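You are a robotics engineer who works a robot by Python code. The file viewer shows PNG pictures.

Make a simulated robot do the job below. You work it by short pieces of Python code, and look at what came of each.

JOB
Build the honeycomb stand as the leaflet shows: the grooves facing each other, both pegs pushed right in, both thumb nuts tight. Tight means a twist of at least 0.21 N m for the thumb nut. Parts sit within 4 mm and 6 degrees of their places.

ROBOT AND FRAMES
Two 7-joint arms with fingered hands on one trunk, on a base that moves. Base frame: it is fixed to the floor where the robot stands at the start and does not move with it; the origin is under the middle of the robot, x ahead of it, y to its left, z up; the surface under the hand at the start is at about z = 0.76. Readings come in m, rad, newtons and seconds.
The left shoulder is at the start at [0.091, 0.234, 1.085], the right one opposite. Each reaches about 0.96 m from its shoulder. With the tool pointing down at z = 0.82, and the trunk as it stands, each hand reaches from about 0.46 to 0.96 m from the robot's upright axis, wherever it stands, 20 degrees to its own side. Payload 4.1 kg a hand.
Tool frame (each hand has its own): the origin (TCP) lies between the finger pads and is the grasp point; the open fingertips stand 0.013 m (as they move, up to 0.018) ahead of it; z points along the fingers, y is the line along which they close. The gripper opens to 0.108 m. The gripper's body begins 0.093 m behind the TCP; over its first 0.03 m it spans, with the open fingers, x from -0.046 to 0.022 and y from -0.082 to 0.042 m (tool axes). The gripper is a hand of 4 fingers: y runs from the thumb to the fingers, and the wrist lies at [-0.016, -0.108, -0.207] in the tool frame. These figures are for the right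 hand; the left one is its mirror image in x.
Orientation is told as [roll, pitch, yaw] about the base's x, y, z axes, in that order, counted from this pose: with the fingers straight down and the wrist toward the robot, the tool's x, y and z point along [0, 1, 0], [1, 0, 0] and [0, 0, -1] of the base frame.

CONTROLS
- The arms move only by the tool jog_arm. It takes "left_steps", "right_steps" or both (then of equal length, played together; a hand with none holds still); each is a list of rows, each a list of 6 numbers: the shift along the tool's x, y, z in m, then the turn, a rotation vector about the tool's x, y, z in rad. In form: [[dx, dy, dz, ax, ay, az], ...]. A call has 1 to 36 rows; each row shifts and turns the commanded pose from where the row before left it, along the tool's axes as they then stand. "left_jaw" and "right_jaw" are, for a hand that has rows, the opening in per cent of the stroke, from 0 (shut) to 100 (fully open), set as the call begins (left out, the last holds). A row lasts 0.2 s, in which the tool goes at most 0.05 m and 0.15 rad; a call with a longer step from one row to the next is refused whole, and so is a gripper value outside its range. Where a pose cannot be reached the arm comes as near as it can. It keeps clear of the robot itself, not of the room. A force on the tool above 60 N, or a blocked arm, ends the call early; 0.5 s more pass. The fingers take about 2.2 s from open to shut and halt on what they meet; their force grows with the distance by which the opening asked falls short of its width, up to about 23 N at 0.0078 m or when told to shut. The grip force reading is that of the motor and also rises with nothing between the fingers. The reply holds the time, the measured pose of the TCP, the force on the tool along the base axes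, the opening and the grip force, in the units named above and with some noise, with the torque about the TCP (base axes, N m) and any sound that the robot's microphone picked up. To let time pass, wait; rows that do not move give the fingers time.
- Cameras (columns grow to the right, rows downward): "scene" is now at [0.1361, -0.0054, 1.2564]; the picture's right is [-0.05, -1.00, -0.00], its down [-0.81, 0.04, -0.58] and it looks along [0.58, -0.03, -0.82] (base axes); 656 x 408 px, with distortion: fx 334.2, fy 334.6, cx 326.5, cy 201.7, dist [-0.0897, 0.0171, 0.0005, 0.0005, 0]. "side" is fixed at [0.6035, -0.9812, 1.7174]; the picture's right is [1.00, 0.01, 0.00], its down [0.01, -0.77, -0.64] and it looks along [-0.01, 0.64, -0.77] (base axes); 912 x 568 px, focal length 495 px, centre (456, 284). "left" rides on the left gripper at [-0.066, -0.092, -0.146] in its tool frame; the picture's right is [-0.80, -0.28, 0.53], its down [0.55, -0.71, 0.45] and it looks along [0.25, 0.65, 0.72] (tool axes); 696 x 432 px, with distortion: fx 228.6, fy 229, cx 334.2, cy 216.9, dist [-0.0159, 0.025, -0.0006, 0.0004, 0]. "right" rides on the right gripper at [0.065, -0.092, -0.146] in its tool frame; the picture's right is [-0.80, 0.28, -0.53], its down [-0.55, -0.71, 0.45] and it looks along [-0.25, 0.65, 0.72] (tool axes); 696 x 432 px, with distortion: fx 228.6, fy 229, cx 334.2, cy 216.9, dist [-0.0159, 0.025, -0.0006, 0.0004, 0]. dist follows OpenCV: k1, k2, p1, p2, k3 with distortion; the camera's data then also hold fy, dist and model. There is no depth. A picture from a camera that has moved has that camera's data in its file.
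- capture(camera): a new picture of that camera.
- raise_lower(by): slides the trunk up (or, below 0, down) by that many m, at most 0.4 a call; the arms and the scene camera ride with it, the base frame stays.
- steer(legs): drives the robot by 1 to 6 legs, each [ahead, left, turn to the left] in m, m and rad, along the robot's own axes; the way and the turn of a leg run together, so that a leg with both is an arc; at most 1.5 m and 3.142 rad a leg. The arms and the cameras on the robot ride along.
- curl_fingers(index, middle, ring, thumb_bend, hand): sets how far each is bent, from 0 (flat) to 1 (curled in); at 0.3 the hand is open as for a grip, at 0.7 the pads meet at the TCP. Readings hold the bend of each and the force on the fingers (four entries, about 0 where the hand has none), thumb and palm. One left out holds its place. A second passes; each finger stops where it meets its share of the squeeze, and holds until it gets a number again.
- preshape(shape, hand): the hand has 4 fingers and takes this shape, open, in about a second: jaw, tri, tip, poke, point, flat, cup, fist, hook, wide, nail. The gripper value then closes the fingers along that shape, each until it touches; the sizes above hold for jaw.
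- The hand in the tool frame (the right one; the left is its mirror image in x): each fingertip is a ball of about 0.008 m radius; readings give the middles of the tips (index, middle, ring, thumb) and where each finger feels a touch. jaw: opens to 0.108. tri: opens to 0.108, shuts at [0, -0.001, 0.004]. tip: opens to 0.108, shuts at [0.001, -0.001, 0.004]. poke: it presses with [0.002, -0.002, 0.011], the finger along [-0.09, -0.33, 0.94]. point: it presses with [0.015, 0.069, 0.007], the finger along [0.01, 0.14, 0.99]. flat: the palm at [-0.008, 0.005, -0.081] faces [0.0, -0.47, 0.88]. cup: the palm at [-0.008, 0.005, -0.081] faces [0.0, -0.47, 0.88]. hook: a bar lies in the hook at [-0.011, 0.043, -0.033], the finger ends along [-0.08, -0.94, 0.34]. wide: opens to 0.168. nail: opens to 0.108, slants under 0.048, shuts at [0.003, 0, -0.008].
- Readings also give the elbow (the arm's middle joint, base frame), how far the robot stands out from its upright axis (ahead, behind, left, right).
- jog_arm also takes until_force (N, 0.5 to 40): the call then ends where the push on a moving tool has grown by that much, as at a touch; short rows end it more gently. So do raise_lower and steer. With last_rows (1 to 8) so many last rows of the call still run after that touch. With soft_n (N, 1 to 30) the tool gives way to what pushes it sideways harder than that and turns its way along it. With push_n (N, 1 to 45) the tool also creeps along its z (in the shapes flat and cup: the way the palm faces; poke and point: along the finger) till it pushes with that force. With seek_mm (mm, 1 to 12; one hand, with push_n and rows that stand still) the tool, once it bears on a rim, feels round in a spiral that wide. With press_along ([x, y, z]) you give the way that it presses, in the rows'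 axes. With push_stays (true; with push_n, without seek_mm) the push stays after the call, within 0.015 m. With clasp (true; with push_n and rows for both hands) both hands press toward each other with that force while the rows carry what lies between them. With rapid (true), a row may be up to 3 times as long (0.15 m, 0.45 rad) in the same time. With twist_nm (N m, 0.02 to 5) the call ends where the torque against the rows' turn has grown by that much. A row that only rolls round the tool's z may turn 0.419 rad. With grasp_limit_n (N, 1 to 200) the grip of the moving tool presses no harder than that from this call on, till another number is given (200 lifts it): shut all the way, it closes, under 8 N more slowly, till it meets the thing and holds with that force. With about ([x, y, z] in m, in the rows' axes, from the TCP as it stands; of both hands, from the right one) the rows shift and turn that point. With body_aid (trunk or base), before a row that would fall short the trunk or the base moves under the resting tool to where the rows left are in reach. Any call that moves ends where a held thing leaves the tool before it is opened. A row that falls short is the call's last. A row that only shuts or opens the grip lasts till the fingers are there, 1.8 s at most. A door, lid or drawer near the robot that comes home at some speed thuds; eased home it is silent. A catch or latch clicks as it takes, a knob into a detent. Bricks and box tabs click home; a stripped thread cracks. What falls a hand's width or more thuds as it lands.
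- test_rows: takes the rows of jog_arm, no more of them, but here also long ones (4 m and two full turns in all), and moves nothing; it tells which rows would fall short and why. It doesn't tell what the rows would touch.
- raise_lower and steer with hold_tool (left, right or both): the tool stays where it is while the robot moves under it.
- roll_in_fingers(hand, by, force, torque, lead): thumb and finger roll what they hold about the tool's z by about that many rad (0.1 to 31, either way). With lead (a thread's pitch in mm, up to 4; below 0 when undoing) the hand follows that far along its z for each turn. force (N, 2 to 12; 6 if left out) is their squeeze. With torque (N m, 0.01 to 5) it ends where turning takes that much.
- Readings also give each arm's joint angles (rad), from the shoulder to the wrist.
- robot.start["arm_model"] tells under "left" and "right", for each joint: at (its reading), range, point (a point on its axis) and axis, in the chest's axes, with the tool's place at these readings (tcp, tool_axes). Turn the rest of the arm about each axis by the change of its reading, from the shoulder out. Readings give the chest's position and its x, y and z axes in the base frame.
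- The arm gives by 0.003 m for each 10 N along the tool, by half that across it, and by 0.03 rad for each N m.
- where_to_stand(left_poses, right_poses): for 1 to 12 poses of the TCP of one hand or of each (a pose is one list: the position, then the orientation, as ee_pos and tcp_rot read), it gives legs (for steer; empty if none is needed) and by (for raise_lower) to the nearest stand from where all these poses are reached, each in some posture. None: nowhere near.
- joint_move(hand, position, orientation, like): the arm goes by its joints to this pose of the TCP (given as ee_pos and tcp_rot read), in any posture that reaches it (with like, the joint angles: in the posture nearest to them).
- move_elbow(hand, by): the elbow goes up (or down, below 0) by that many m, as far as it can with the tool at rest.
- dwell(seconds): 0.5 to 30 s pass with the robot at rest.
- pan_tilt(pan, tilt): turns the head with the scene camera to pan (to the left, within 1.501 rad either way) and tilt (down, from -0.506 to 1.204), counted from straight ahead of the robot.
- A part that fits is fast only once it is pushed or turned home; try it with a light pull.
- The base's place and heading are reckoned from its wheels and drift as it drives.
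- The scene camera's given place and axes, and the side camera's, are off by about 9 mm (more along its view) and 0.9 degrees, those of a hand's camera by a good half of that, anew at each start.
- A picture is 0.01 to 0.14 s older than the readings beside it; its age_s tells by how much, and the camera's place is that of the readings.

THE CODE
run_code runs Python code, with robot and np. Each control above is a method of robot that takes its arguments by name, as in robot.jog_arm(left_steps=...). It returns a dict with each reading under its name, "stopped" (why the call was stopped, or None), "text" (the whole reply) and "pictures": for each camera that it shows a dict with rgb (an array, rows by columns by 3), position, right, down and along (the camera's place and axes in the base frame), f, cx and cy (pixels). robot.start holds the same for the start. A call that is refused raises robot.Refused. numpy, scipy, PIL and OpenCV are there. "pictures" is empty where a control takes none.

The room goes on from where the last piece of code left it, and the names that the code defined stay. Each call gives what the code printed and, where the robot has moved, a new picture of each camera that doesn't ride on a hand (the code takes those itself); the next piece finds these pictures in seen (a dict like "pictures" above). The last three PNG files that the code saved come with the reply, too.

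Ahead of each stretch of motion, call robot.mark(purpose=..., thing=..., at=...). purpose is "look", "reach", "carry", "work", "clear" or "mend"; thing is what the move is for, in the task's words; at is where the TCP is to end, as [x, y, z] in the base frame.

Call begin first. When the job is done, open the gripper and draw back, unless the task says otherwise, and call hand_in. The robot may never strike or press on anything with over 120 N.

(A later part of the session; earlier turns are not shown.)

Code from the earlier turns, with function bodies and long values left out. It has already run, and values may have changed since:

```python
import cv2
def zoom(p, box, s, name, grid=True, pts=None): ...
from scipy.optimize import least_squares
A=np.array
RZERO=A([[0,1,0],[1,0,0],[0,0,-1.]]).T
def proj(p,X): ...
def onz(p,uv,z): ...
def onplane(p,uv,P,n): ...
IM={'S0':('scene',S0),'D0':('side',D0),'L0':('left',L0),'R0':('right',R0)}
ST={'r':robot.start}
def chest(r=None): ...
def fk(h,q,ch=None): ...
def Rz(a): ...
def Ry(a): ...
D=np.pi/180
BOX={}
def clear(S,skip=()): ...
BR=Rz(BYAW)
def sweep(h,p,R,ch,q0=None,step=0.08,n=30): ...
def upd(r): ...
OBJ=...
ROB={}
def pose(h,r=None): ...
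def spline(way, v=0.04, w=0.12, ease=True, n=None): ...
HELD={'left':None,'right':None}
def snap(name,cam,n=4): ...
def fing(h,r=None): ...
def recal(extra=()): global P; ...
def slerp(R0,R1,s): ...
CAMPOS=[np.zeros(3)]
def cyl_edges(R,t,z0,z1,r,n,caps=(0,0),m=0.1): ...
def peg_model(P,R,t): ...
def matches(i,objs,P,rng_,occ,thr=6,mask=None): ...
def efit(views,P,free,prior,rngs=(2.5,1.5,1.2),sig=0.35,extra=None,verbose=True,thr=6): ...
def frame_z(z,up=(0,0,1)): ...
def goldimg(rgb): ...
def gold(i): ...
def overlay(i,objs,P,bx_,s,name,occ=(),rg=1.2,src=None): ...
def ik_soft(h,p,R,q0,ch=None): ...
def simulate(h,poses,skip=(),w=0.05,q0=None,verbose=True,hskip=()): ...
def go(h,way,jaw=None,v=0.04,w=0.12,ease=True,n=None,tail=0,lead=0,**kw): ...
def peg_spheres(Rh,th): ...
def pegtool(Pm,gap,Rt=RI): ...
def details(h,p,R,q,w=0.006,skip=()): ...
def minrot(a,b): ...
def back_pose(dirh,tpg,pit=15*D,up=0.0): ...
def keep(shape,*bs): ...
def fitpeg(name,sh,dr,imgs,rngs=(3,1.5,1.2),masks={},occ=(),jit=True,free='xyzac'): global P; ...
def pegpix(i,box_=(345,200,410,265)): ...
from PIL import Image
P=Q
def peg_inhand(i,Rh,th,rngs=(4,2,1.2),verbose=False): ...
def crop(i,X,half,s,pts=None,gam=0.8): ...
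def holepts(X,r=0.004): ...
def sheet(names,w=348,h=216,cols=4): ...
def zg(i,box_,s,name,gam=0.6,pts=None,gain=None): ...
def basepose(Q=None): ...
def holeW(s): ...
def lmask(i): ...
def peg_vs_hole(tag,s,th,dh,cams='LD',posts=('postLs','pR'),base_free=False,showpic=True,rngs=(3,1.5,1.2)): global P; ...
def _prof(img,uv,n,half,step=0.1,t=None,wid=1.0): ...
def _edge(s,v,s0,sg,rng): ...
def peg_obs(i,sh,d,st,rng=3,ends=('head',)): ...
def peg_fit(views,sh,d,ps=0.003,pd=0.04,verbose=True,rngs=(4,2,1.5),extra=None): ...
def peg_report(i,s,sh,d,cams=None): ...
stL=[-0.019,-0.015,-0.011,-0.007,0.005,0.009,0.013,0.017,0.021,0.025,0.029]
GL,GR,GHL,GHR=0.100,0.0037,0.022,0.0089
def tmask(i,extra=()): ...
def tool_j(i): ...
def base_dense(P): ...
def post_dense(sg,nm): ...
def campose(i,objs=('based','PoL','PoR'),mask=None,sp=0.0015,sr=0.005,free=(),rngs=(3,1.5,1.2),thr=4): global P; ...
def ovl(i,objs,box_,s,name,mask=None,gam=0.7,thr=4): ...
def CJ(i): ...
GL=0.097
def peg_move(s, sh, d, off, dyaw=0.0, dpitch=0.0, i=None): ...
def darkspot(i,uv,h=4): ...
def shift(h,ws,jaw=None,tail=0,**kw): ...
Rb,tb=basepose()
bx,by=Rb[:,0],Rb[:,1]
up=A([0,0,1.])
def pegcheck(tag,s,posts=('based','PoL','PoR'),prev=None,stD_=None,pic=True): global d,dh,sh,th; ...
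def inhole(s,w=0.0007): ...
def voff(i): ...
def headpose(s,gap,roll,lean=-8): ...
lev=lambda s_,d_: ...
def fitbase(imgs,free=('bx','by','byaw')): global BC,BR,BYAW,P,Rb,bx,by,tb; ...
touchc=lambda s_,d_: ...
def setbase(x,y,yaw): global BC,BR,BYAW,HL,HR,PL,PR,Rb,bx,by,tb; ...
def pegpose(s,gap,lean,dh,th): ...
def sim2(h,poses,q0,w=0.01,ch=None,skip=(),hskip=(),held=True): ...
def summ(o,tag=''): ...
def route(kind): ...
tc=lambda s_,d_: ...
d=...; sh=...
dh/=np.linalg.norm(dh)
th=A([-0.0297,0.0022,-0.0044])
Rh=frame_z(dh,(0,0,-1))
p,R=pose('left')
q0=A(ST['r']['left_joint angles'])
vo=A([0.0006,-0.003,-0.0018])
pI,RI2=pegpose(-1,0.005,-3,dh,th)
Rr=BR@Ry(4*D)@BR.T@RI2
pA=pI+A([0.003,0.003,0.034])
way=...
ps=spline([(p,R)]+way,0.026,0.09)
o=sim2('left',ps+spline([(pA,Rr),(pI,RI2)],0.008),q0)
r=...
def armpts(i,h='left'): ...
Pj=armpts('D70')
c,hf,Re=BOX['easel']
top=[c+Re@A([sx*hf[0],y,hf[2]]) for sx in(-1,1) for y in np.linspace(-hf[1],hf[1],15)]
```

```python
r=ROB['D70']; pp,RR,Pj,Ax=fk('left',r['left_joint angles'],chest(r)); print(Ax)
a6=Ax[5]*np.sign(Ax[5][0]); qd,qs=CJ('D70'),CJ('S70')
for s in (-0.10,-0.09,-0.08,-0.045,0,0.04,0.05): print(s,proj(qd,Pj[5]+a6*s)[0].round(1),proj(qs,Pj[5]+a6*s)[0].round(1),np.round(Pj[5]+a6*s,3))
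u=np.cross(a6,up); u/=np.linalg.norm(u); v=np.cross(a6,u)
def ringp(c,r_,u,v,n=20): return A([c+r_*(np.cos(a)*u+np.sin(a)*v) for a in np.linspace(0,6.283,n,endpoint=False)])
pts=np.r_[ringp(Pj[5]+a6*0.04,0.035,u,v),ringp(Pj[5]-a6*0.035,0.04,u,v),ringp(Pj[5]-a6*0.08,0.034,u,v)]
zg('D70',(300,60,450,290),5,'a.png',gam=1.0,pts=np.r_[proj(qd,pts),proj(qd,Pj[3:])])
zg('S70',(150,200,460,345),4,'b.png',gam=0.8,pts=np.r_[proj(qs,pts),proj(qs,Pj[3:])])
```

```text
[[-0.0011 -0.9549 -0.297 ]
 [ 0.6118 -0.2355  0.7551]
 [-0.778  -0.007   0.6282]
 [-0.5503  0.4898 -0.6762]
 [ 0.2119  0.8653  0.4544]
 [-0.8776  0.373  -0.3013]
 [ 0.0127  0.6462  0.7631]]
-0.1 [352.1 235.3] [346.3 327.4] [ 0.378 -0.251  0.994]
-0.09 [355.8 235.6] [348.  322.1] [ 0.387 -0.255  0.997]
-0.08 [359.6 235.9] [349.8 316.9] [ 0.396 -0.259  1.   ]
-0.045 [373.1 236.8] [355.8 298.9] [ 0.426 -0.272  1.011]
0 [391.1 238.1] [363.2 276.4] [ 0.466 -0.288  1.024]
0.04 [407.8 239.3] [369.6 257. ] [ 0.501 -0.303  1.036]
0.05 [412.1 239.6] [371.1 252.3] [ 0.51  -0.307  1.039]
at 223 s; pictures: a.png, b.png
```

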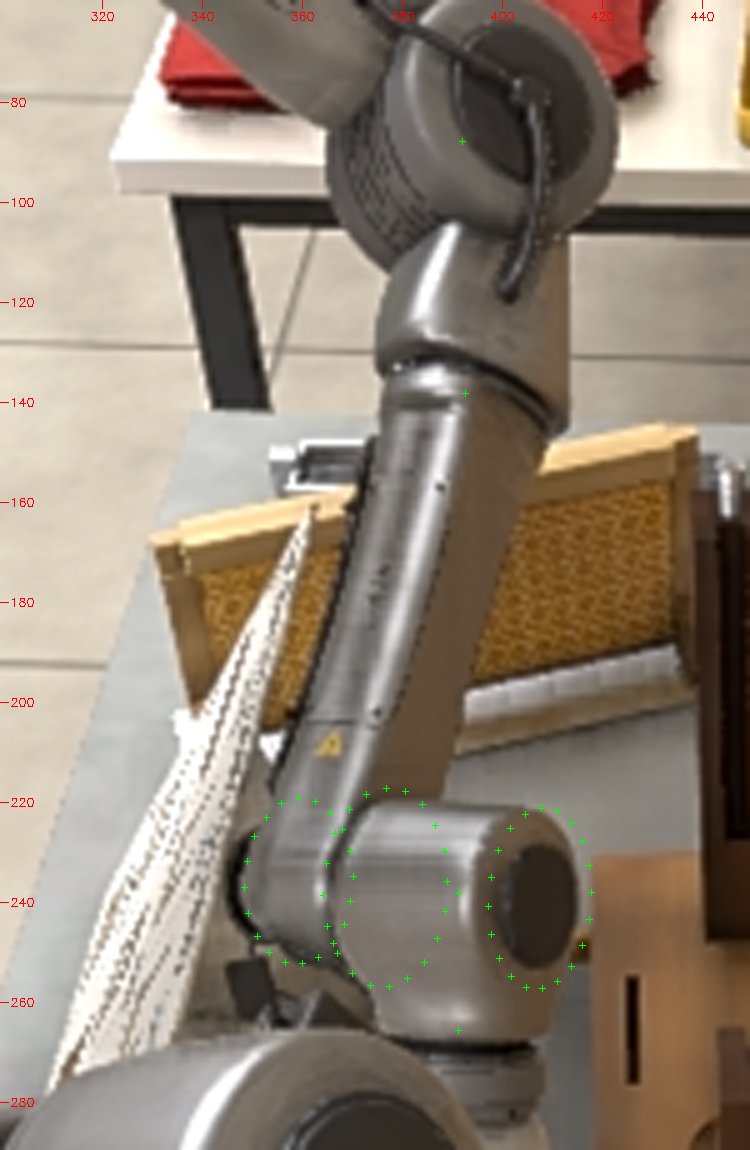

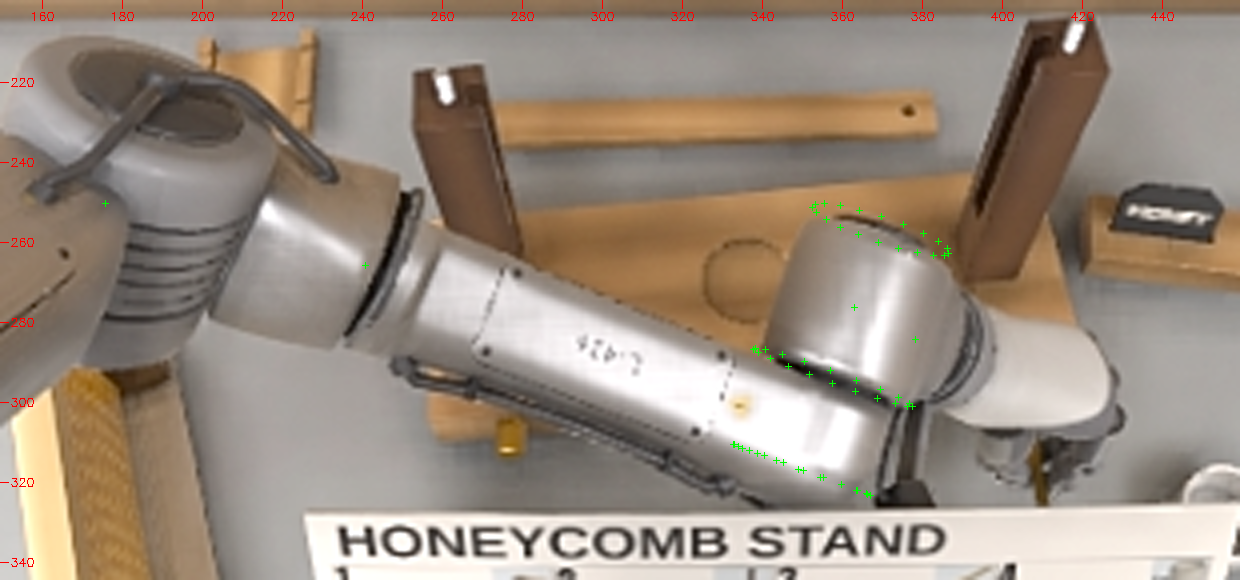

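```python
def arm_spheres(Pj,h=None,a6=None):
    S=[]
    def seg(a,b,r0,r1,n):
        for t in np.linspace(0,1,n): S.append(np.r_[a*(1-t)+b*t,r0*(1-t)+r1*t])
    a6=LASTA6[0] if a6 is None else a6
    seg(Pj[2],Pj[3],0.05,0.05,6); S.append(np.r_[Pj[3],0.075]); seg(Pj[3],Pj[4],0.055,0.046,3)
    seg(Pj[4],Pj[5]+a6*0.062,0.042,0.037,10); seg(Pj[5]-a6*0.008,Pj[5]+a6*0.02,0.045,0.043,2)
    u=Pj[5]-Pj[4]; u=u-a6*(u@a6); u/=np.linalg.norm(u); v=np.cross(a6,u)
    for a in np.linspace(0,6.283,8,endpoint=False): S.append(np.r_[Pj[5]+a6*0.084+0.018*(np.cos(a)*u+np.sin(a)*v),0.013])
    return A(S)
LASTA6=[None]
if 'fk0' not in globals(): fk0=fk
SG6={}
def fk(h,q,ch=None):
    o=fk0(h,q,ch); LASTA6[0]=o[3][5]*SG6.get(h,1); return o
o=fk0('right',ST['r']['right_joint angles']); print('right a6',o[3][5]); SG6={'left':1,'right':float(np.sign(o[3][5][1]))}
BOX['easel']=(A([0.2945,-0.243,0.894]),A([0.002,0.211,0.151]),BOX['easel'][2])
Pj=fk('left',ST['r']['left_joint angles'])[2]; print('now',clear(arm_spheres(Pj)))
a=IM['D68'][1]['rgb'].astype(float); b=IM['D70'][1]['rgb'].astype(float); s1=IM['S69'][1]['rgb'].astype(float); s2=IM['S70'][1]['rgb'].astype(float)
for nm,(x,y) in dict(side=(a[340:385,278:372],b[340:385,278:372]),side2=(a[195:262,312:338],b[195:262,312:338]),scene=(s1[332:400,225:465],s2[332:400,225:465]),sceneref=(s1[280:400,60:135],s2[280:400,60:135])).items(): print(nm,cv2.phaseCorrelate(x.mean(2),y.mean(2)))
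out=sweep('left',pI-vo,RI2,chest(),A([0.83,0.06,-1.85,1.32,0.42,-0.41,0.62]))
for qq in out[:26]:
    _,_,Pj,Ax=fk('left',qq); S=arm_spheres(Pj); print('    ',np.round(qq,2),np.round(Pj[3],2),np.round(Ax[5],2),clear(S,('easel',)),clear(S))
```

```text
right a6 [ 0.7602 -0.3494  0.5477]
now (0.002, 'easel')
side ((-0.11019212323942895, 0.5882859551977049), 0.9600470703102522)
side2 ((0.5018931541567024, -0.008186960173127034), 0.9874120342101751)
scene ((-1.0912401404614656, -0.10344474752169219), 0.9806940950894346)
sceneref ((0.6555997105216065, -0.23236789278825398), 0.2572199738980356)
     [ 1.22 -0.11 -2.29  1.02 -1.29 -0.08  2.96] [ 0.48 -0.08  1.25] [ 0.96  0.24 -0.16] (0.056, 'postL') (0.036, 'easel')
     [ 1.19 -0.09 -2.27  1.03 -1.2  -0.07  2.83] [ 0.48 -0.08  1.24] [ 0.91  0.33 -0.24] (0.049, 'postL') (0.036, 'easel')
     [ 1.18 -0.08 -2.27  1.04 -1.1  -0.08  2.71] [ 0.48 -0.07  1.24] [ 0.86  0.41 -0.31] (0.044, 'postL') (0.037, 'easel')
     [ 1.17 -0.07 -2.26  1.05 -1.   -0.08  2.59] [ 0.48 -0.07  1.23] [ 0.79  0.49 -0.37] (0.039, 'postL') (0.037, 'easel')
     [ 1.15 -0.06 -2.26  1.06 -0.89 -0.09  2.47] [ 0.48 -0.06  1.23] [ 0.71  0.56 -0.43] (0.036, 'postL') (0.036, 'postL')
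     [ 1.14 -0.06 -2.26  1.08 -0.79 -0.1   2.35] [ 0.48 -0.06  1.23] [ 0.62  0.61 -0.49] (0.034, 'postL') (0.034, 'postL')
     [ 1.13 -0.05 -2.25  1.09 -0.69 -0.11  2.23] [ 0.48 -0.05  1.22] [ 0.52  0.67 -0.53] (0.033, 'postL') (0.033, 'postL')
     [ 1.12 -0.04 -2.24  1.11 -0.59 -0.12  2.11] [ 0.48 -0.05  1.22] [ 0.42  0.71 -0.57] (0.033, 'postL') (0.033, 'postL')
     [ 1.1  -0.03 -2.23  1.13 -0.49 -0.14  1.99] [ 0.47 -0.05  1.22] [ 0.3   0.74 -0.6 ] (0.033, 'postL') (0.033, 'postL')
     [ 1.09 -0.02 -2.22  1.15 -0.39 -0.15  1.87] [ 0.47 -0.04  1.21] [ 0.18  0.76 -0.63] (0.035, 'postL') (0.035, 'postL')
     [ 1.07 -0.01 -2.2   1.17 -0.29 -0.17  1.74] [ 0.47 -0.04  1.21] [ 0.06  0.77 -0.64] (0.037, 'postL') (0.037, 'postL')
     [ 1.06 -0.   -2.18  1.19 -0.2  -0.19  1.62] [ 0.47 -0.03  1.2 ] [-0.06  0.76 -0.64] (0.04, 'postL') (0.04, 'postL')
     [ 1.04  0.01 -2.15  1.21 -0.11 -0.21  1.5 ] [ 0.47 -0.03  1.2 ] [-0.18  0.75 -0.64] (0.043, 'postL') (0.043, 'postL')
     [ 1.02  0.02 -2.13  1.23 -0.02 -0.23  1.37] [ 0.46 -0.02  1.19] [-0.3   0.72 -0.62] (0.044, 'postL') (0.038, 'easel')
     [ 0.99  0.03 -2.09  1.25  0.07 -0.25  1.25] [ 0.46 -0.02  1.19] [-0.42  0.69 -0.59] (0.047, 'postL') (0.032, 'easel')
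     [ 0.97  0.04 -2.05  1.27  0.15 -0.27  1.12] [ 0.46 -0.01  1.18] [-0.53  0.64 -0.56] (0.05, 'postL') (0.026, 'easel')
     [ 0.94  0.05 -2.01  1.29  0.22 -0.3   1.  ] [ 0.45 -0.01  1.17] [-0.63  0.58 -0.52] (0.053, 'postL') (0.02, 'easel')
     [ 0.91  0.06 -1.96  1.3   0.3  -0.34  0.87] [ 0.44 -0.    1.17] [-0.72  0.51 -0.46] (0.058, 'postL') (0.014, 'easel')
     [ 0.87  0.07 -1.91  1.32  0.36 -0.37  0.75] [0.44 0.   1.16] [-0.8   0.44 -0.4 ] (0.064, 'postL') (0.008, 'easel')
     [ 0.82  0.07 -1.85  1.33  0.42 -0.41  0.62] [0.43 0.01 1.15] [-0.87  0.36 -0.34] (0.062, 'gus1') (0.002, 'easel')
     [ 0.78  0.08 -1.78  1.34  0.46 -0.45  0.5 ] [0.42 0.01 1.14] [-0.92  0.27 -0.27] (0.056, 'gus1') (-0.004, 'easel')
     [ 0.73  0.08 -1.71  1.35  0.5  -0.5   0.38] [0.4  0.02 1.12] [-0.96  0.19 -0.2 ] (0.05, 'gus1') (-0.01, 'easel')
     [ 0.67  0.08 -1.63  1.35  0.53 -0.55  0.27] [0.39 0.02 1.11] [-0.99  0.1  -0.13] (0.043, 'gus1') (-0.017, 'easel')
     [ 0.61  0.07 -1.55  1.36  0.55 -0.6   0.16] [0.37 0.02 1.1 ] [-1.    0.01 -0.06] (0.036, 'gus1') (-0.026, 'easel')
     [ 0.55  0.05 -1.47  1.36  0.56 -0.65  0.05] [0.35 0.02 1.09] [-1.   -0.07  0.01] (0.028, 'gus1') (-0.035, 'easel')
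     [ 0.49  0.03 -1.39  1.36  0.56 -0.7  -0.06] [0.33 0.01 1.08] [-0.99 -0.15  0.08] (0.021, 'gus1') (-0.042, 'easel')
at 223 s; pictures: none, as the robot has not moved
```

```python
a=IM['D68'][1]['rgb'].astype(float); b=IM['D70'][1]['rgb'].astype(float); b*=a[400:560,200:560].mean()/b[400:560,200:560].mean()
df=np.clip(128+3*(b-a),0,255).astype(np.uint8)
zoom(df,(260,140,500,400),4,'a.png')
# clearance along the path just flown, with the new model
ps=spline([(A([0.7794,0.1039,0.9228]),R)]+way,0.026,0.09); o=sim2('left',ps,q0); print([(k,x[2]) for k,x in enumerate(o)][-12:])
```

```text
[(18, (0.064, 'studL')), (19, (0.065, 'studL')), (20, (0.063, 'studL')), (21, (0.059, 'studL')), (22, (0.055, 'studL')), (23, (0.052, 'studL')), (24, (0.051, 'studL')), (25, (0.044, 'easel')), (26, (0.029, 'easel')), (27, (0.017, 'easel')), (28, (0.01, 'easel')), (29, (0.008, 'easel'))]
at 223 s; pictures: a.png
```

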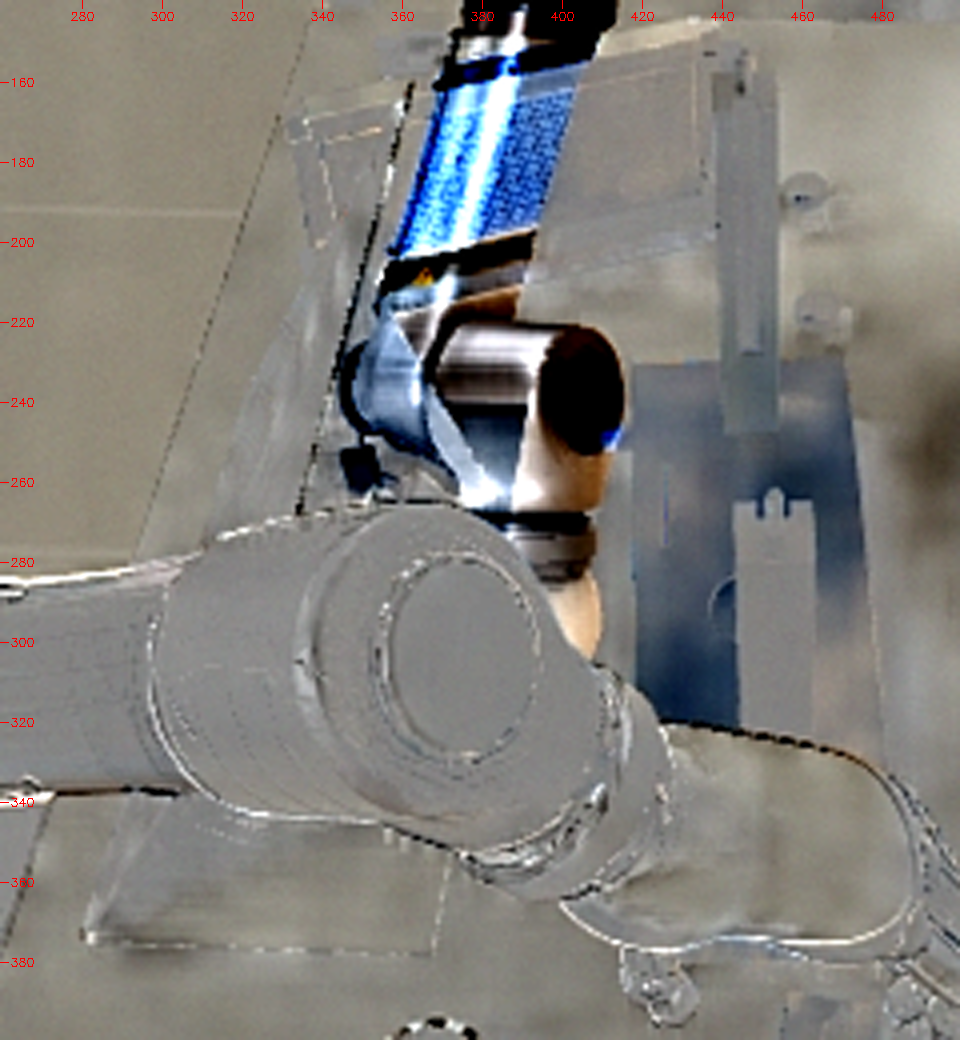

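```python
robot.mark(purpose='carry',thing='peg',at=list(map(float,pI)))
r=upd(robot.move_elbow(hand='left',by=0.045)); print(r['stopped'],r['left_joint angles'],r['left_elbow'],r['left_ee_pos']); fing('left')
print('clear',clear(arm_spheres(fk('left',r['left_joint angles'])[2])))
# right arm: side of the forearm offset, from the picture
qr=A(r['right_joint angles']); _,_,Pj,Ax=fk('right',qr); qd=CJ('D70')
zg('D70',(150,240,530,420),3,'a.png',gam=1.0,pts=proj(qd,A([Pj[5],Pj[5]+Ax[5]*0.04,Pj[5]-Ax[5]*0.09,Pj[4]])))
print(SG6,Pj[5],Ax[5])
```

```text
None [1.063, 0.082, -2.058, 1.393, 0.22, -0.272, 1.164] [0.4806, -0.0068, 1.2138] [0.4451, -0.411, 0.8245]
   tips [[-0.0099, 0.0086, 0.0047], [0.0097, 0.0086, 0.0047], [0.0266, -0.0092, -0.016], [-0.0022, -0.0049, 0.0031]] 
   touch [[-0.0099, 0.0041, -0.0029], [0.0101, 0.0075, -0.0032], None, [-0.003, 0.0005, -0.0041]] ff [1.4, 0.3, 0.3, 0.1, 1.6, 0.0] w 0.0008 g 2.1 F [-0.4, -0.1, -0.5] T [0.01, 0.0, 0.01]
clear (0.03, 'easel')
{'left': 1, 'right': -1.0} [ 0.4895 -0.6854  1.3291] [ 0.7606 -0.3472  0.5486]
at 224 s; pictures: scene, side, a.png
```

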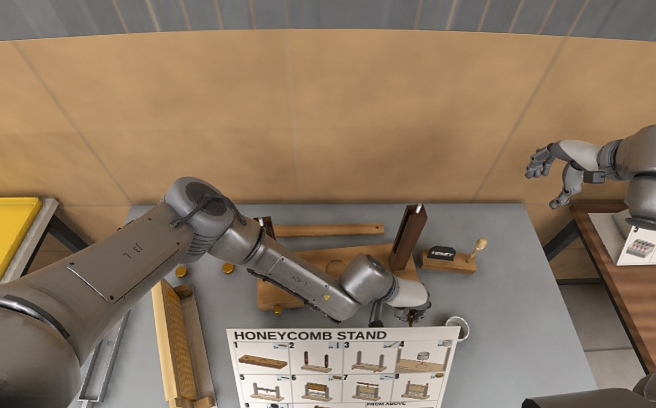

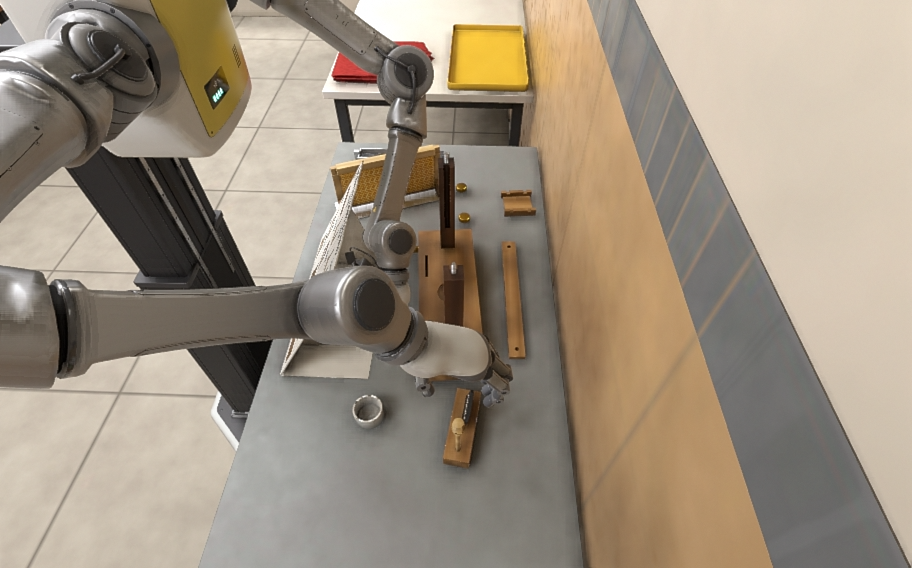

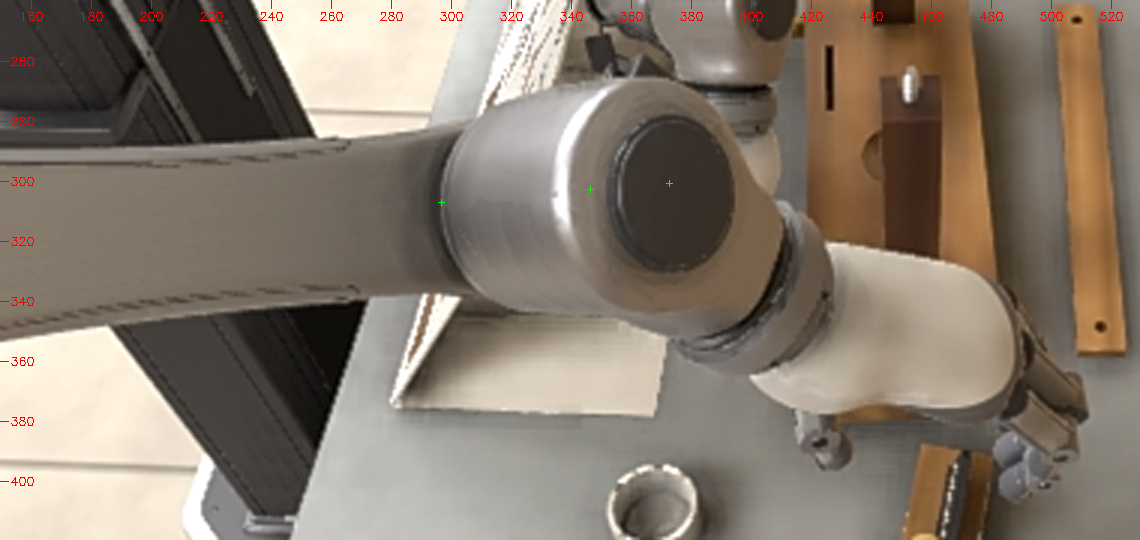

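```python
for k in range(6): P[f'jL70_{k}']=0.5*P[f'jL45_{k}']
OBJ['bar']; campose('L70',objs=('based','PoR','bar'),rngs=(5,3,1.5,1.2)); ovl('L70',['based','PoR','bar'],(90,260,330,432),5,'b.png',tmask('L70'))
Image.fromarray(np.hstack([crop('L70',A([0.423,-0.544,0.785]),36,10,ringp(A([0.423,-0.544,0.80]),0.03,A([1,0,0]),A([0,1,0]))),crop('D70',A([0.423,-0.544,0.785]),24,15,ringp(A([0.423,-0.544,0.80]),0.03,A([1,0,0]),A([0,1,0])))])).save('a.png')
```

```text
{'L70': (59, 0.28)}

L70 jit [-0.4 -1.3  2.1  0.3 -0.9  2.2] tool shift [ 0.5 -2.5 -0.5] [-0.01 -0.12 -0.07]
at 224 s; pictures: b.png, a.png
```

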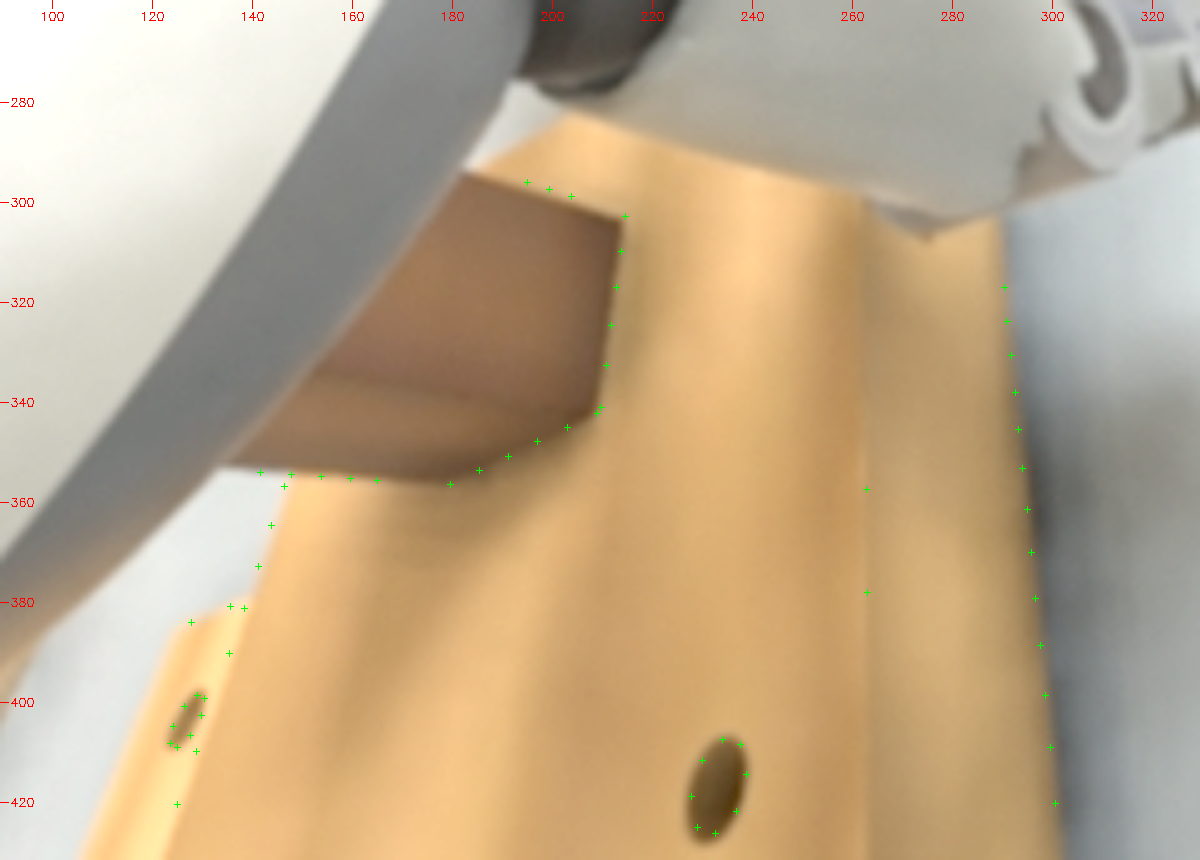

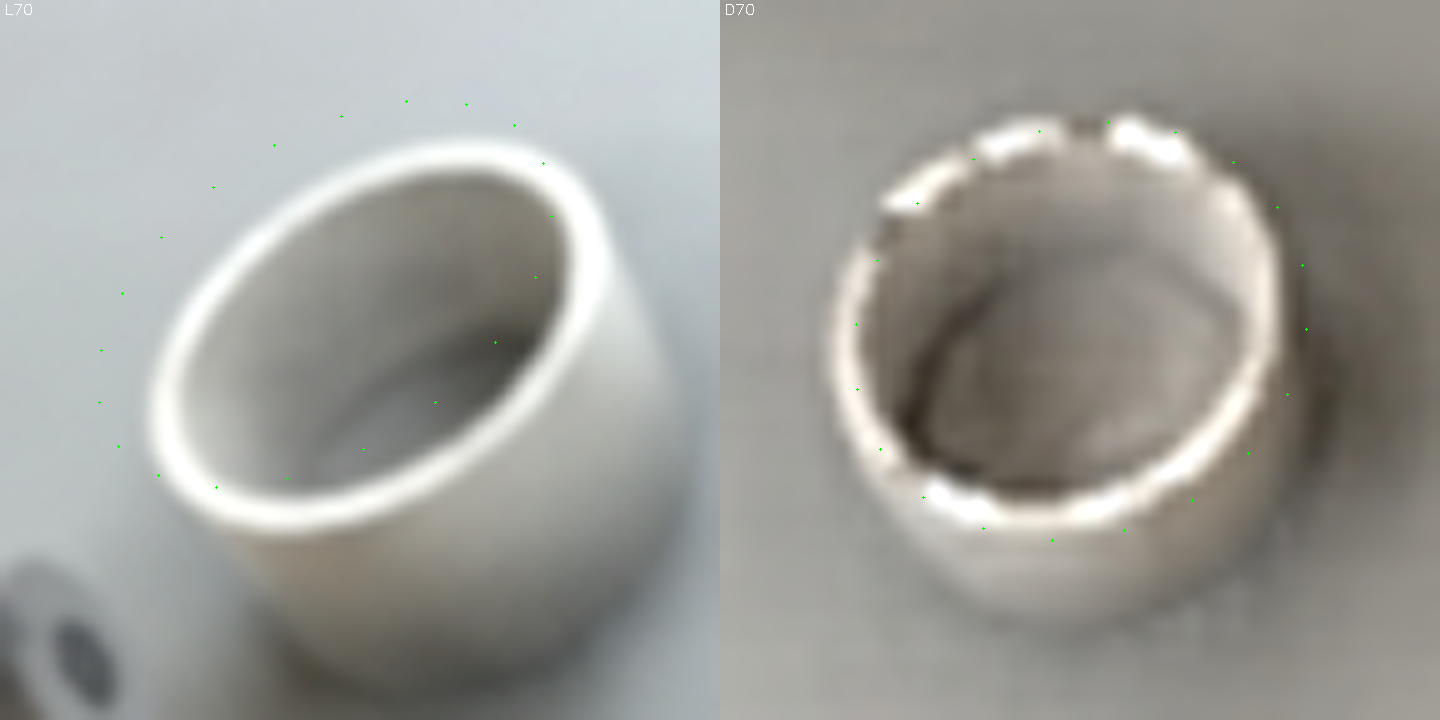

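```python
def uncrop(i,X,half,s,uv):
    c=proj(CJ(i),X)[0].astype(int)-half; return A([[c[0]+(u+0.5)/s-0.5,c[1]+(v+0.5)/s-0.5] for u,v in uv])
X0=A([0.423,-0.544,0.785])
oL=uncrop('L70',X0,36,10,[(148,425),(175,325),(245,225),(345,160),(470,138),(565,170),(612,260),(590,350),(510,440),(400,510),(290,533),(190,500)])
oD=uncrop('D70',X0,24,15,[(832-720,350),(858-720,245),(930-720,165),(1020-720,120),(1140-720,118),(1235-720,180),(1280-720,290),(1258-720,400),(1180-720,485),(1060-720,528),(950-720,515),(860-720,445)])
def cres(x):
    r_=[]
    for i,o in (('L70',oL),('D70',oD)):
        q=CJ(i); r_+=[np.hypot(*(onz(q,uv,x[2])[:2]-x[:2]))-x[3] for uv in o]
    return A(r_)*1e3
s=least_squares(cres,[0.42,-0.544,0.8,0.03]); print(s.x,np.round(s.fun,1)); CUP=s.x[:3].copy(); CUPR=s.x[3]
BOX['cup0']=(A([CUP[0],CUP[1],(CUP[2]+0.759)/2]),A([0.03,0.03,(CUP[2]-0.759)/2]),np.eye(3))
REC=tb+Rb@[0.005,0,0]; print(REC)
HELD['right']=None; pr_,Rr_=pose('right'); qr=A(ST['r']['right_joint angles'])
for yaw in (0,15,30,45,60):
    Rc=Rz(yaw*D)@RZERO; pk=A([CUP[0],CUP[1],0.786]); ph=pk+[0.0,-0.06,0.11]
    o=sim2('right',spline([(pr_,Rr_),(ph,Rc),(pk+[0,-0.01,0.06],Rc),(pk,Rc)]),qr,w=0.085,hskip=('cup0',)); summ(o,f'pick {yaw}')
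    for y2 in (0,15,30):
        R2=Rz(y2*D)@RZERO; pl=REC+[0,0,0.022]
        o2=sim2('right',spline([(pk,Rc),(pk+[0.03,0,0.07],Rc),(A([0.49,-0.45,0.88]),slerp(Rc,R2,0.5)),(A([0.53,-0.30,0.88]),R2),(pl+[-0.005,0,0.03],R2),(pl,R2)]),o[-1][0],w=0.06,hskip=('cup0','base','table')); summ(o2,f'   place {y2}')
```

```text
[ 0.419  -0.54    0.7944  0.0305] [ 0.1 -0.1  1.8  1.5 -0.8 -1.6 -0.2  1.   0.8  1.1  0.6 -0.2 -0.1 -0.1 -0.3 -0.2 -0.2 -1.1 -1.1 -0.3 -0.2 -0.3 -0.1  0.1]
[ 0.5802 -0.25    0.811 ]
pick 0 13 arm (0.057, 'easel', 12) hand (0.001, 'easel', 11) held (9, None, 0) bad [] marg 0.30 dq 0.28 q [ 0.01  1.09 -1.26  1.79 -0.56 -0.72  1.86] elb [ 0.16 -0.76  1.21]
   place 0 13 arm (-0.012, 'easel', 8) hand (-0.01, 'easel', 3) held (9, None, 0) bad [] marg 0.41 dq 0.12 q [ 0.49  0.48 -1.39  1.69 -0.1  -1.25  1.58] elb [ 0.34 -0.57  1.11]
   place 15 13 arm (-0.012, 'easel', 7) hand (-0.013, 'easel', 3) held (9, None, 0) bad [] marg 0.43 dq 0.11 q [ 0.54  0.56 -1.45  1.72 -0.06 -1.05  1.43] elb [ 0.36 -0.59  1.13]
   place 30 13 arm (-0.012, 'easel', 7) hand (-0.015, 'easel', 3) held (9, None, 0) bad [] marg 0.44 dq 0.11 q [ 0.62  0.63 -1.52  1.72  0.   -0.84  1.27] elb [ 0.38 -0.61  1.16]
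pick 15 13 arm (0.082, 'easel', 12) hand (0.015, 'table', 12) held (9, None, 0) bad [] marg 0.31 dq 0.29 q [-0.02  1.11 -1.2   1.74 -0.64 -0.47  1.72] elb [ 0.15 -0.76  1.22]
   place 0 13 arm (-0.012, 'easel', 8) hand (-0.009, 'easel', 3) held (9, None, 0) bad [] marg 0.42 dq 0.17 q [ 0.49  0.49 -1.39  1.69 -0.1  -1.25  1.58] elb [ 0.34 -0.57  1.11]
   place 15 13 arm (-0.013, 'easel', 8) hand (-0.01, 'easel', 4) held (9, None, 0) bad [] marg 0.44 dq 0.13 q [ 0.55  0.57 -1.45  1.72 -0.06 -1.05  1.43] elb [ 0.36 -0.59  1.13]
   place 30 13 arm (-0.014, 'easel', 7) hand (-0.013, 'easel', 4) held (9, None, 0) bad [] marg 0.46 dq 0.11 q [ 0.63  0.63 -1.54  1.72 -0.   -0.83  1.29] elb [ 0.38 -0.61  1.16]
pick 30 13 arm (0.105, 'easel', 12) hand (0.015, 'table', 12) held (9, None, 0) bad [] marg 0.32 dq 0.30 q [-0.02  1.13 -1.15  1.68 -0.67 -0.22  1.56] elb [ 0.15 -0.77  1.23]
   place 0 13 arm (-0.013, 'easel', 9) hand (-0.012, 'easel', 4) held (9, None, 0) bad [] marg 0.43 dq 0.22 q [ 0.53  0.5  -1.44  1.7  -0.08 -1.25  1.63] elb [ 0.35 -0.57  1.12]
   place 15 13 arm (-0.014, 'easel', 8) hand (-0.014, 'easel', 4) held (9, None, 0) bad [] marg 0.45 dq 0.17 q [ 0.59  0.58 -1.51  1.72 -0.05 -1.04  1.49] elb [ 0.37 -0.6   1.14]
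   place 30 13 arm (-0.01, 'easel', 7) hand (-0.015, 'easel', 4) held (9, None, 0) bad [] marg 0.47 dq 0.13 q [ 0.68  0.64 -1.61  1.71 -0.01 -0.82  1.37] elb [ 0.39 -0.61  1.17]
pick 45 13 arm (0.124, 'easel', 12) hand (0.015, 'table', 12) held (9, None, 0) bad [] marg 0.32 dq 0.30 q [ 0.03  1.14 -1.16  1.63 -0.61 -0.02  1.32] elb [ 0.17 -0.77  1.23]
   place 0 14 arm (-0.012, 'easel', 9) hand (-0.012, 'easel', 5) held (9, None, 0) bad [] marg 0.44 dq 0.20 q [ 0.57  0.51 -1.5   1.7  -0.06 -1.25  1.68] elb [ 0.37 -0.57  1.13]
   place 15 13 arm (-0.014, 'easel', 8) hand (-0.012, 'easel', 4) held (9, None, 0) bad [] marg 0.47 dq 0.21 q [ 0.65  0.59 -1.6   1.72 -0.05 -1.04  1.58] elb [ 0.39 -0.6   1.16]
   place 30 13 arm (-0.008, 'easel', 7) hand (-0.005, 'easel', 5) held (9, None, 0) bad [] marg 0.49 dq 0.17 q [ 0.75  0.65 -1.7   1.71 -0.03 -0.81  1.48] elb [ 0.41 -0.61  1.19]
pick 60 14 arm (0.14, 'easel', 12) hand (0.015, 'table', 13) held (9, None, 0) bad [] marg 0.32 dq 0.24 q [ 0.16  1.17 -1.3   1.6  -0.48  0.14  1.07] elb [ 0.2  -0.77  1.25]
   place 0 16 arm (-0.012, 'easel', 9) hand (-0.01, 'easel', 6) held (9, None, 0) bad [] marg 0.45 dq 0.17 q [ 0.57  0.51 -1.5   1.7  -0.06 -1.25  1.68] elb [ 0.37 -0.57  1.13]
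   place 15 14 arm (-0.015, 'easel', 8) hand (-0.005, 'easel', 5) held (9, None, 0) bad [] marg 0.47 dq 0.19 q [ 0.66  0.59 -1.61  1.72 -0.05 -1.03  1.59] elb [ 0.39 -0.6   1.16]
   place 30 13 arm (-0.004, 'easel', 7) hand (-0.004, 'easel', 5) held (9, None, 0) bad [] marg 0.51 dq 0.20 q [ 0.78  0.65 -1.74  1.71 -0.04 -0.8   1.52] elb [ 0.42 -0.61  1.2 ]
at 224 s; pictures: none, as the robot has not moved
```

```python
Rc=Rz(45*D)@RZERO; ph=A([0.415,-0.615,0.89])
o=sim2('right',spline([(pr_,Rr_),(ph,Rc)],0.035),qr,w=0.09); summ(o)
robot.mark(purpose='reach',thing='cup',at=[float(CUP[0]),float(CUP[1]),0.785])
r=go('right',[(ph,Rc)],jaw=82,v=0.035)
snap('L71','left',6); snap('D71','side',8); snap('R71','right',6)
for k in range(6): P[f'jL71_{k}']=P[f'jL70_{k}']
campose('L71',objs=('based','PoR','bar'),rngs=(4,2.5,1.5,1.2)); p,R=tool_j('L71')
stL2=stL[:4]+[0.005,0.009,0.013,0.017,0.021]
tc2=lambda s_,d_:list((R.T@(s_+d_*0.025-p)-[0,0.003,-0.0058])[1:]/0.0015)
sh,d=peg_fit({'L71':(stL2,('head',)),'D71':([-0.016,-0.011,-0.006,0.075,0.08,0.085,0.09],())},p+R@th,R@dh,ps=0.003,pd=0.06,extra=tc2); peg_report('L71',-1,sh,d,['L71','D71'])
Image.fromarray(cv2.resize(IM['R71'][1]['rgb'],None,fx=2,fy=2,interpolation=cv2.INTER_CUBIC)).save('b.png')
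```

```text
11 arm (0.213, 'easel', 10) hand (0.069, 'dipper0', 6) held (9, None, 0) bad [] marg 0.33 dq 0.14 q [-0.08  1.45 -1.03  1.88 -0.23  0.04  1.04] elb [ 0.15 -0.81  1.34]
  go right 11 rows; stopped None err [ 0.2 -1.   0.3] [ 0.2 -0.4 -0.1] F [-0.5, -0.3, 0.3] w 0.0876 q [-0.115, 1.449, -0.998, 1.89, -0.208, 0.037, 1.0] elb [0.1414, -0.8082, 1.3418]  clr (0.214, 'easel')
{'L71': (64, 0.24)}

L71 jit [-0.4 -1.3  2.3 -0.6 -0.9  3. ] tool shift [ 0.7 -2.5 -0.6] [ 0.05 -0.16 -0.08]
  L71 res px [0.08, -0.14, -0.08, 0.07, 0.11, 0.1, -0.16] radii [(-19, np.float64(8.26)), (-15, np.float64(8.82)), (-11, np.float64(8.76)), (-7, np.float64(8.73)), (5, np.float64(3.76)), (9, np.float64(3.65)), (17, np.float64(3.23))]
  D71 res px [0.0, -0.01] radii [(75, np.float64(3.37)), (80, np.float64(3.67))]
tip - hole (base axes, mm) [-0.9 -0.3 30.9] dir [ 0.998 -0.055 -0.044]  in hand: sh [-29.1   0.   -3.8] dir [ 0.993  0.1   -0.059] tip [67.2  9.8 -9.5]
at 226 s; pictures: scene, side, a.png, b.png
```

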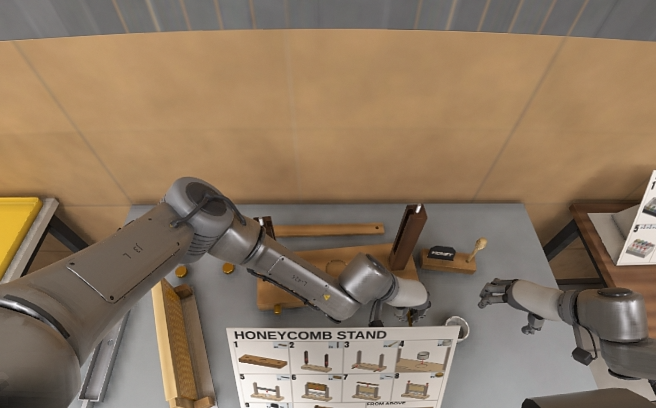

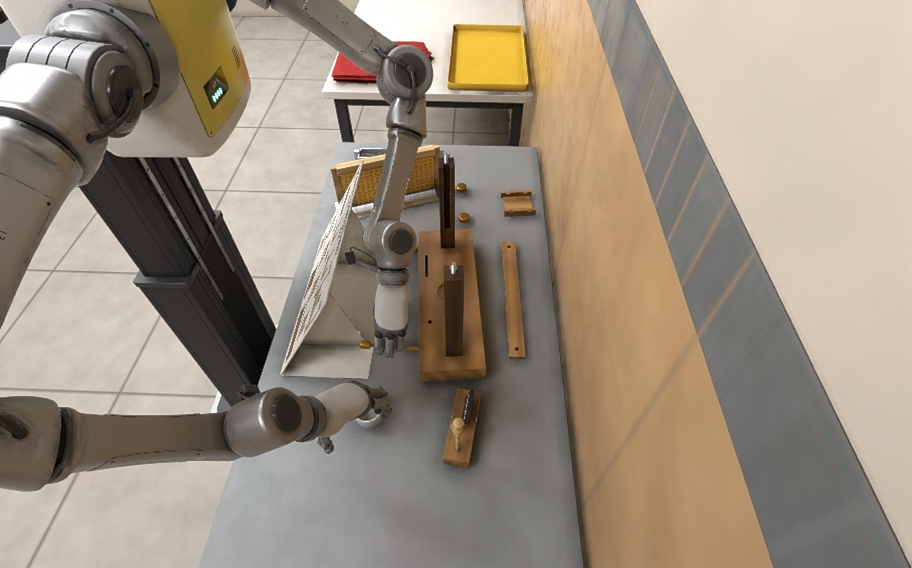

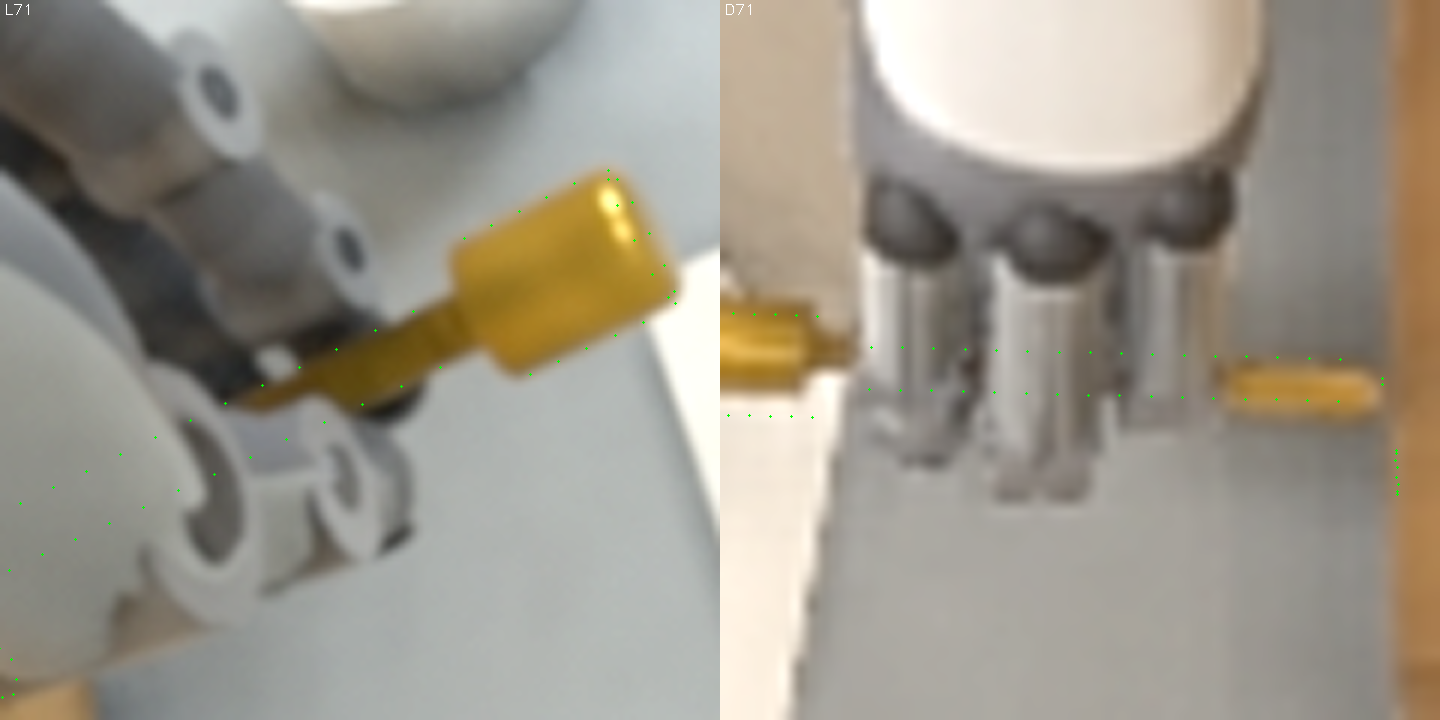

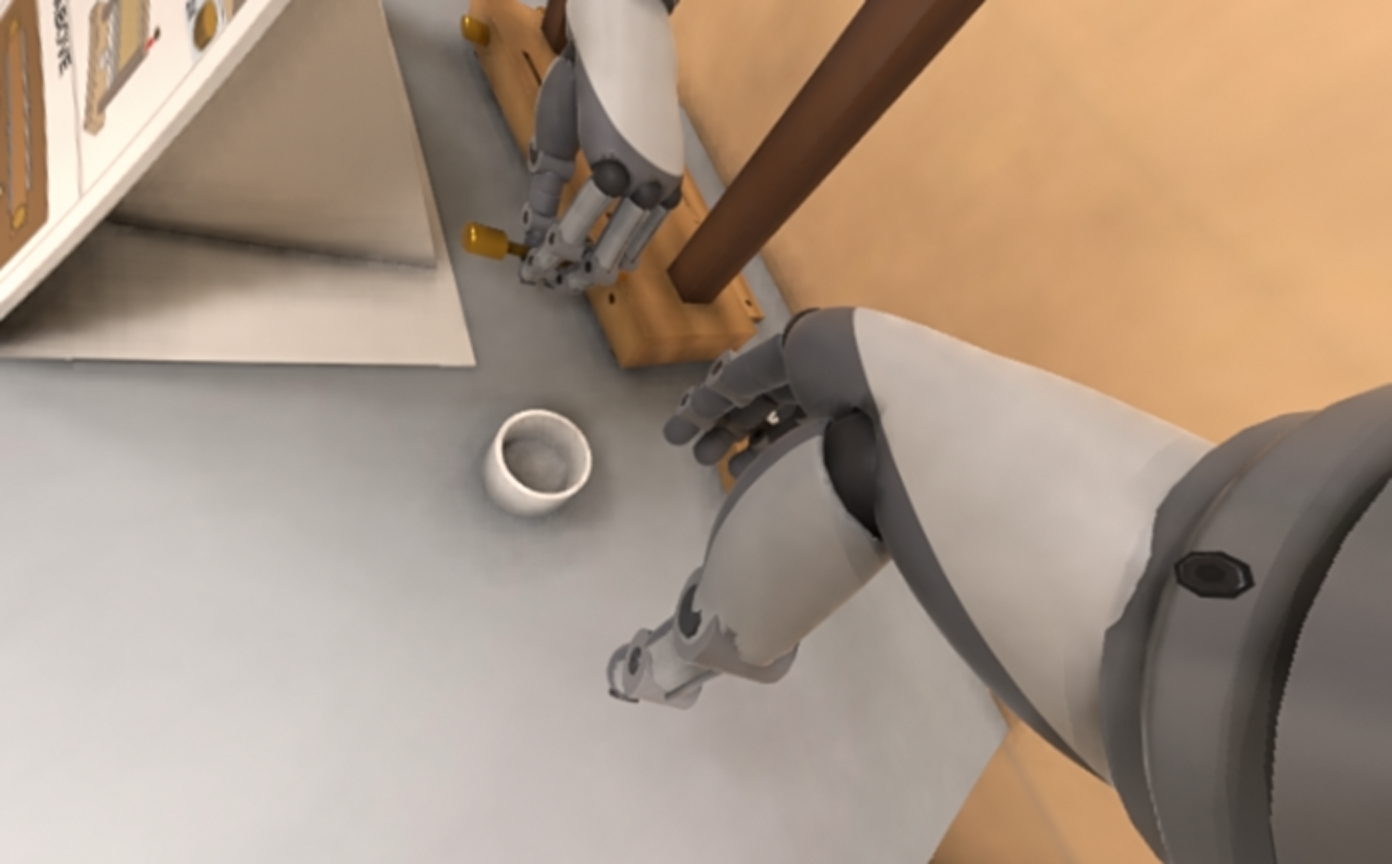

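```python
RPOLY=A([(388,156),(432,150),(696,190),(696,432),(555,432),(540,385),(490,345),(440,290),(400,345),(350,356),(303,352),(303,325),(340,290),(355,240),(330,218),(335,195)],np.int32)
def rmask(i,extra=()):
    m=np.zeros(IM[i][1]['rgb'].shape[:2],np.uint8); cv2.fillPoly(m,[RPOLY],1)
    for e in extra: cv2.fillPoly(m,[A(e,np.int32)],1)
    return cv2.dilate(m,np.ones((3,3),np.uint8))>0
campose('R71',objs=('based','PoR'),mask=rmask('R71',[[(255,150),(258,60),(280,0),(342,0),(345,100),(310,148)]]),rngs=(4,2.5,1.5,1.2))
q=CJ('R71'); uv=darkspot('R71',proj(q,holeW(-1))[0],5); print('hole seen from right cam',np.round(Rb.T@(onplane(q,uv,holeW(-1),bx)-holeW(-1))*1e3,1))
p,R=tool_j('L71'); d0=R@A([0.99,0.125,-0.02]); d0/=np.linalg.norm(d0); s0=p+R@A([-0.029,-0.0015,-0.0062])
sh,d=peg_fit({'L71':(stL2,('head',)),'D71':([-0.018,-0.014,-0.010,-0.006,0.076,0.08,0.084,0.088],('tip',)),'R71':([-0.018,-0.014,-0.010,-0.006,0.007,0.011],('head',))},s0,d0,ps=0.004,pd=0.06); peg_report('L71',-1,sh,d)
Q=dict(P,gl=GL,gr=GR,ghl=GHL,ghr=GHR); ims=[]
for j,hf,s in (('L71',48,7),('D71',42,8),('R71',56,6)):
    CAMPOS[0]=CJ(j)['position']; ims.append(crop(j,sh+d*(0.01 if j[0]=='L' else 0.04),hf,s,np.r_[peg_model(Q,frame_z(d),sh)[0][:,:3],holepts(holeW(-1))[:8]]))
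Image.fromarray(np.hstack(ims)).save('a.png')
```

```text
{'R71': (221, 0.2)}

R71 jit [-2.8 -0.4 -1.5 -0.8  3.1  4.7] tool shift [-2.8  0.7 -0. ] [ 0.12 -0.06 -0.3 ]
hole seen from right cam [-0.   0.5 -0.2]
  L71 res px [-0.1, -0.04, 0.1, 0.16, 0.12, -0.16, 0.04] radii [(-19, np.float64(8.54)), (-15, np.float64(8.5)), (-11, np.float64(8.49)), (-7, np.float64(8.48)), (5, np.float64(3.58)), (13, np.float64(3.18))]
  D71 res px [-0.53, -0.49, -0.35, -0.2, -0.05, 0.03, 0.84] radii [(-18, np.float64(8.58)), (-14, np.float64(8.36)), (-10, np.float64(8.25)), (-6, np.float64(8.23)), (84, np.float64(3.83)), (88, np.float64(3.58))]
  R71 res px [0.04, 0.08, 0.15, 0.18, 0.32, -0.4, 0.04] radii [(-18, np.float64(8.81)), (-14, np.float64(8.76)), (-10, np.float64(8.82)), (-6, np.float64(8.82)), (7, np.float64(3.71)), (11, np.float64(4.62))]
tip - hole (base axes, mm) [-1.8 -3.4 26.2] dir [ 0.987 -0.107 -0.12 ]  in hand: sh [-29.2  -1.7  -6.5] dir [0.989 0.148 0.02 ] tip [66.7 12.6 -4.6]
at 226 s; pictures: none, as the robot has not moved
```

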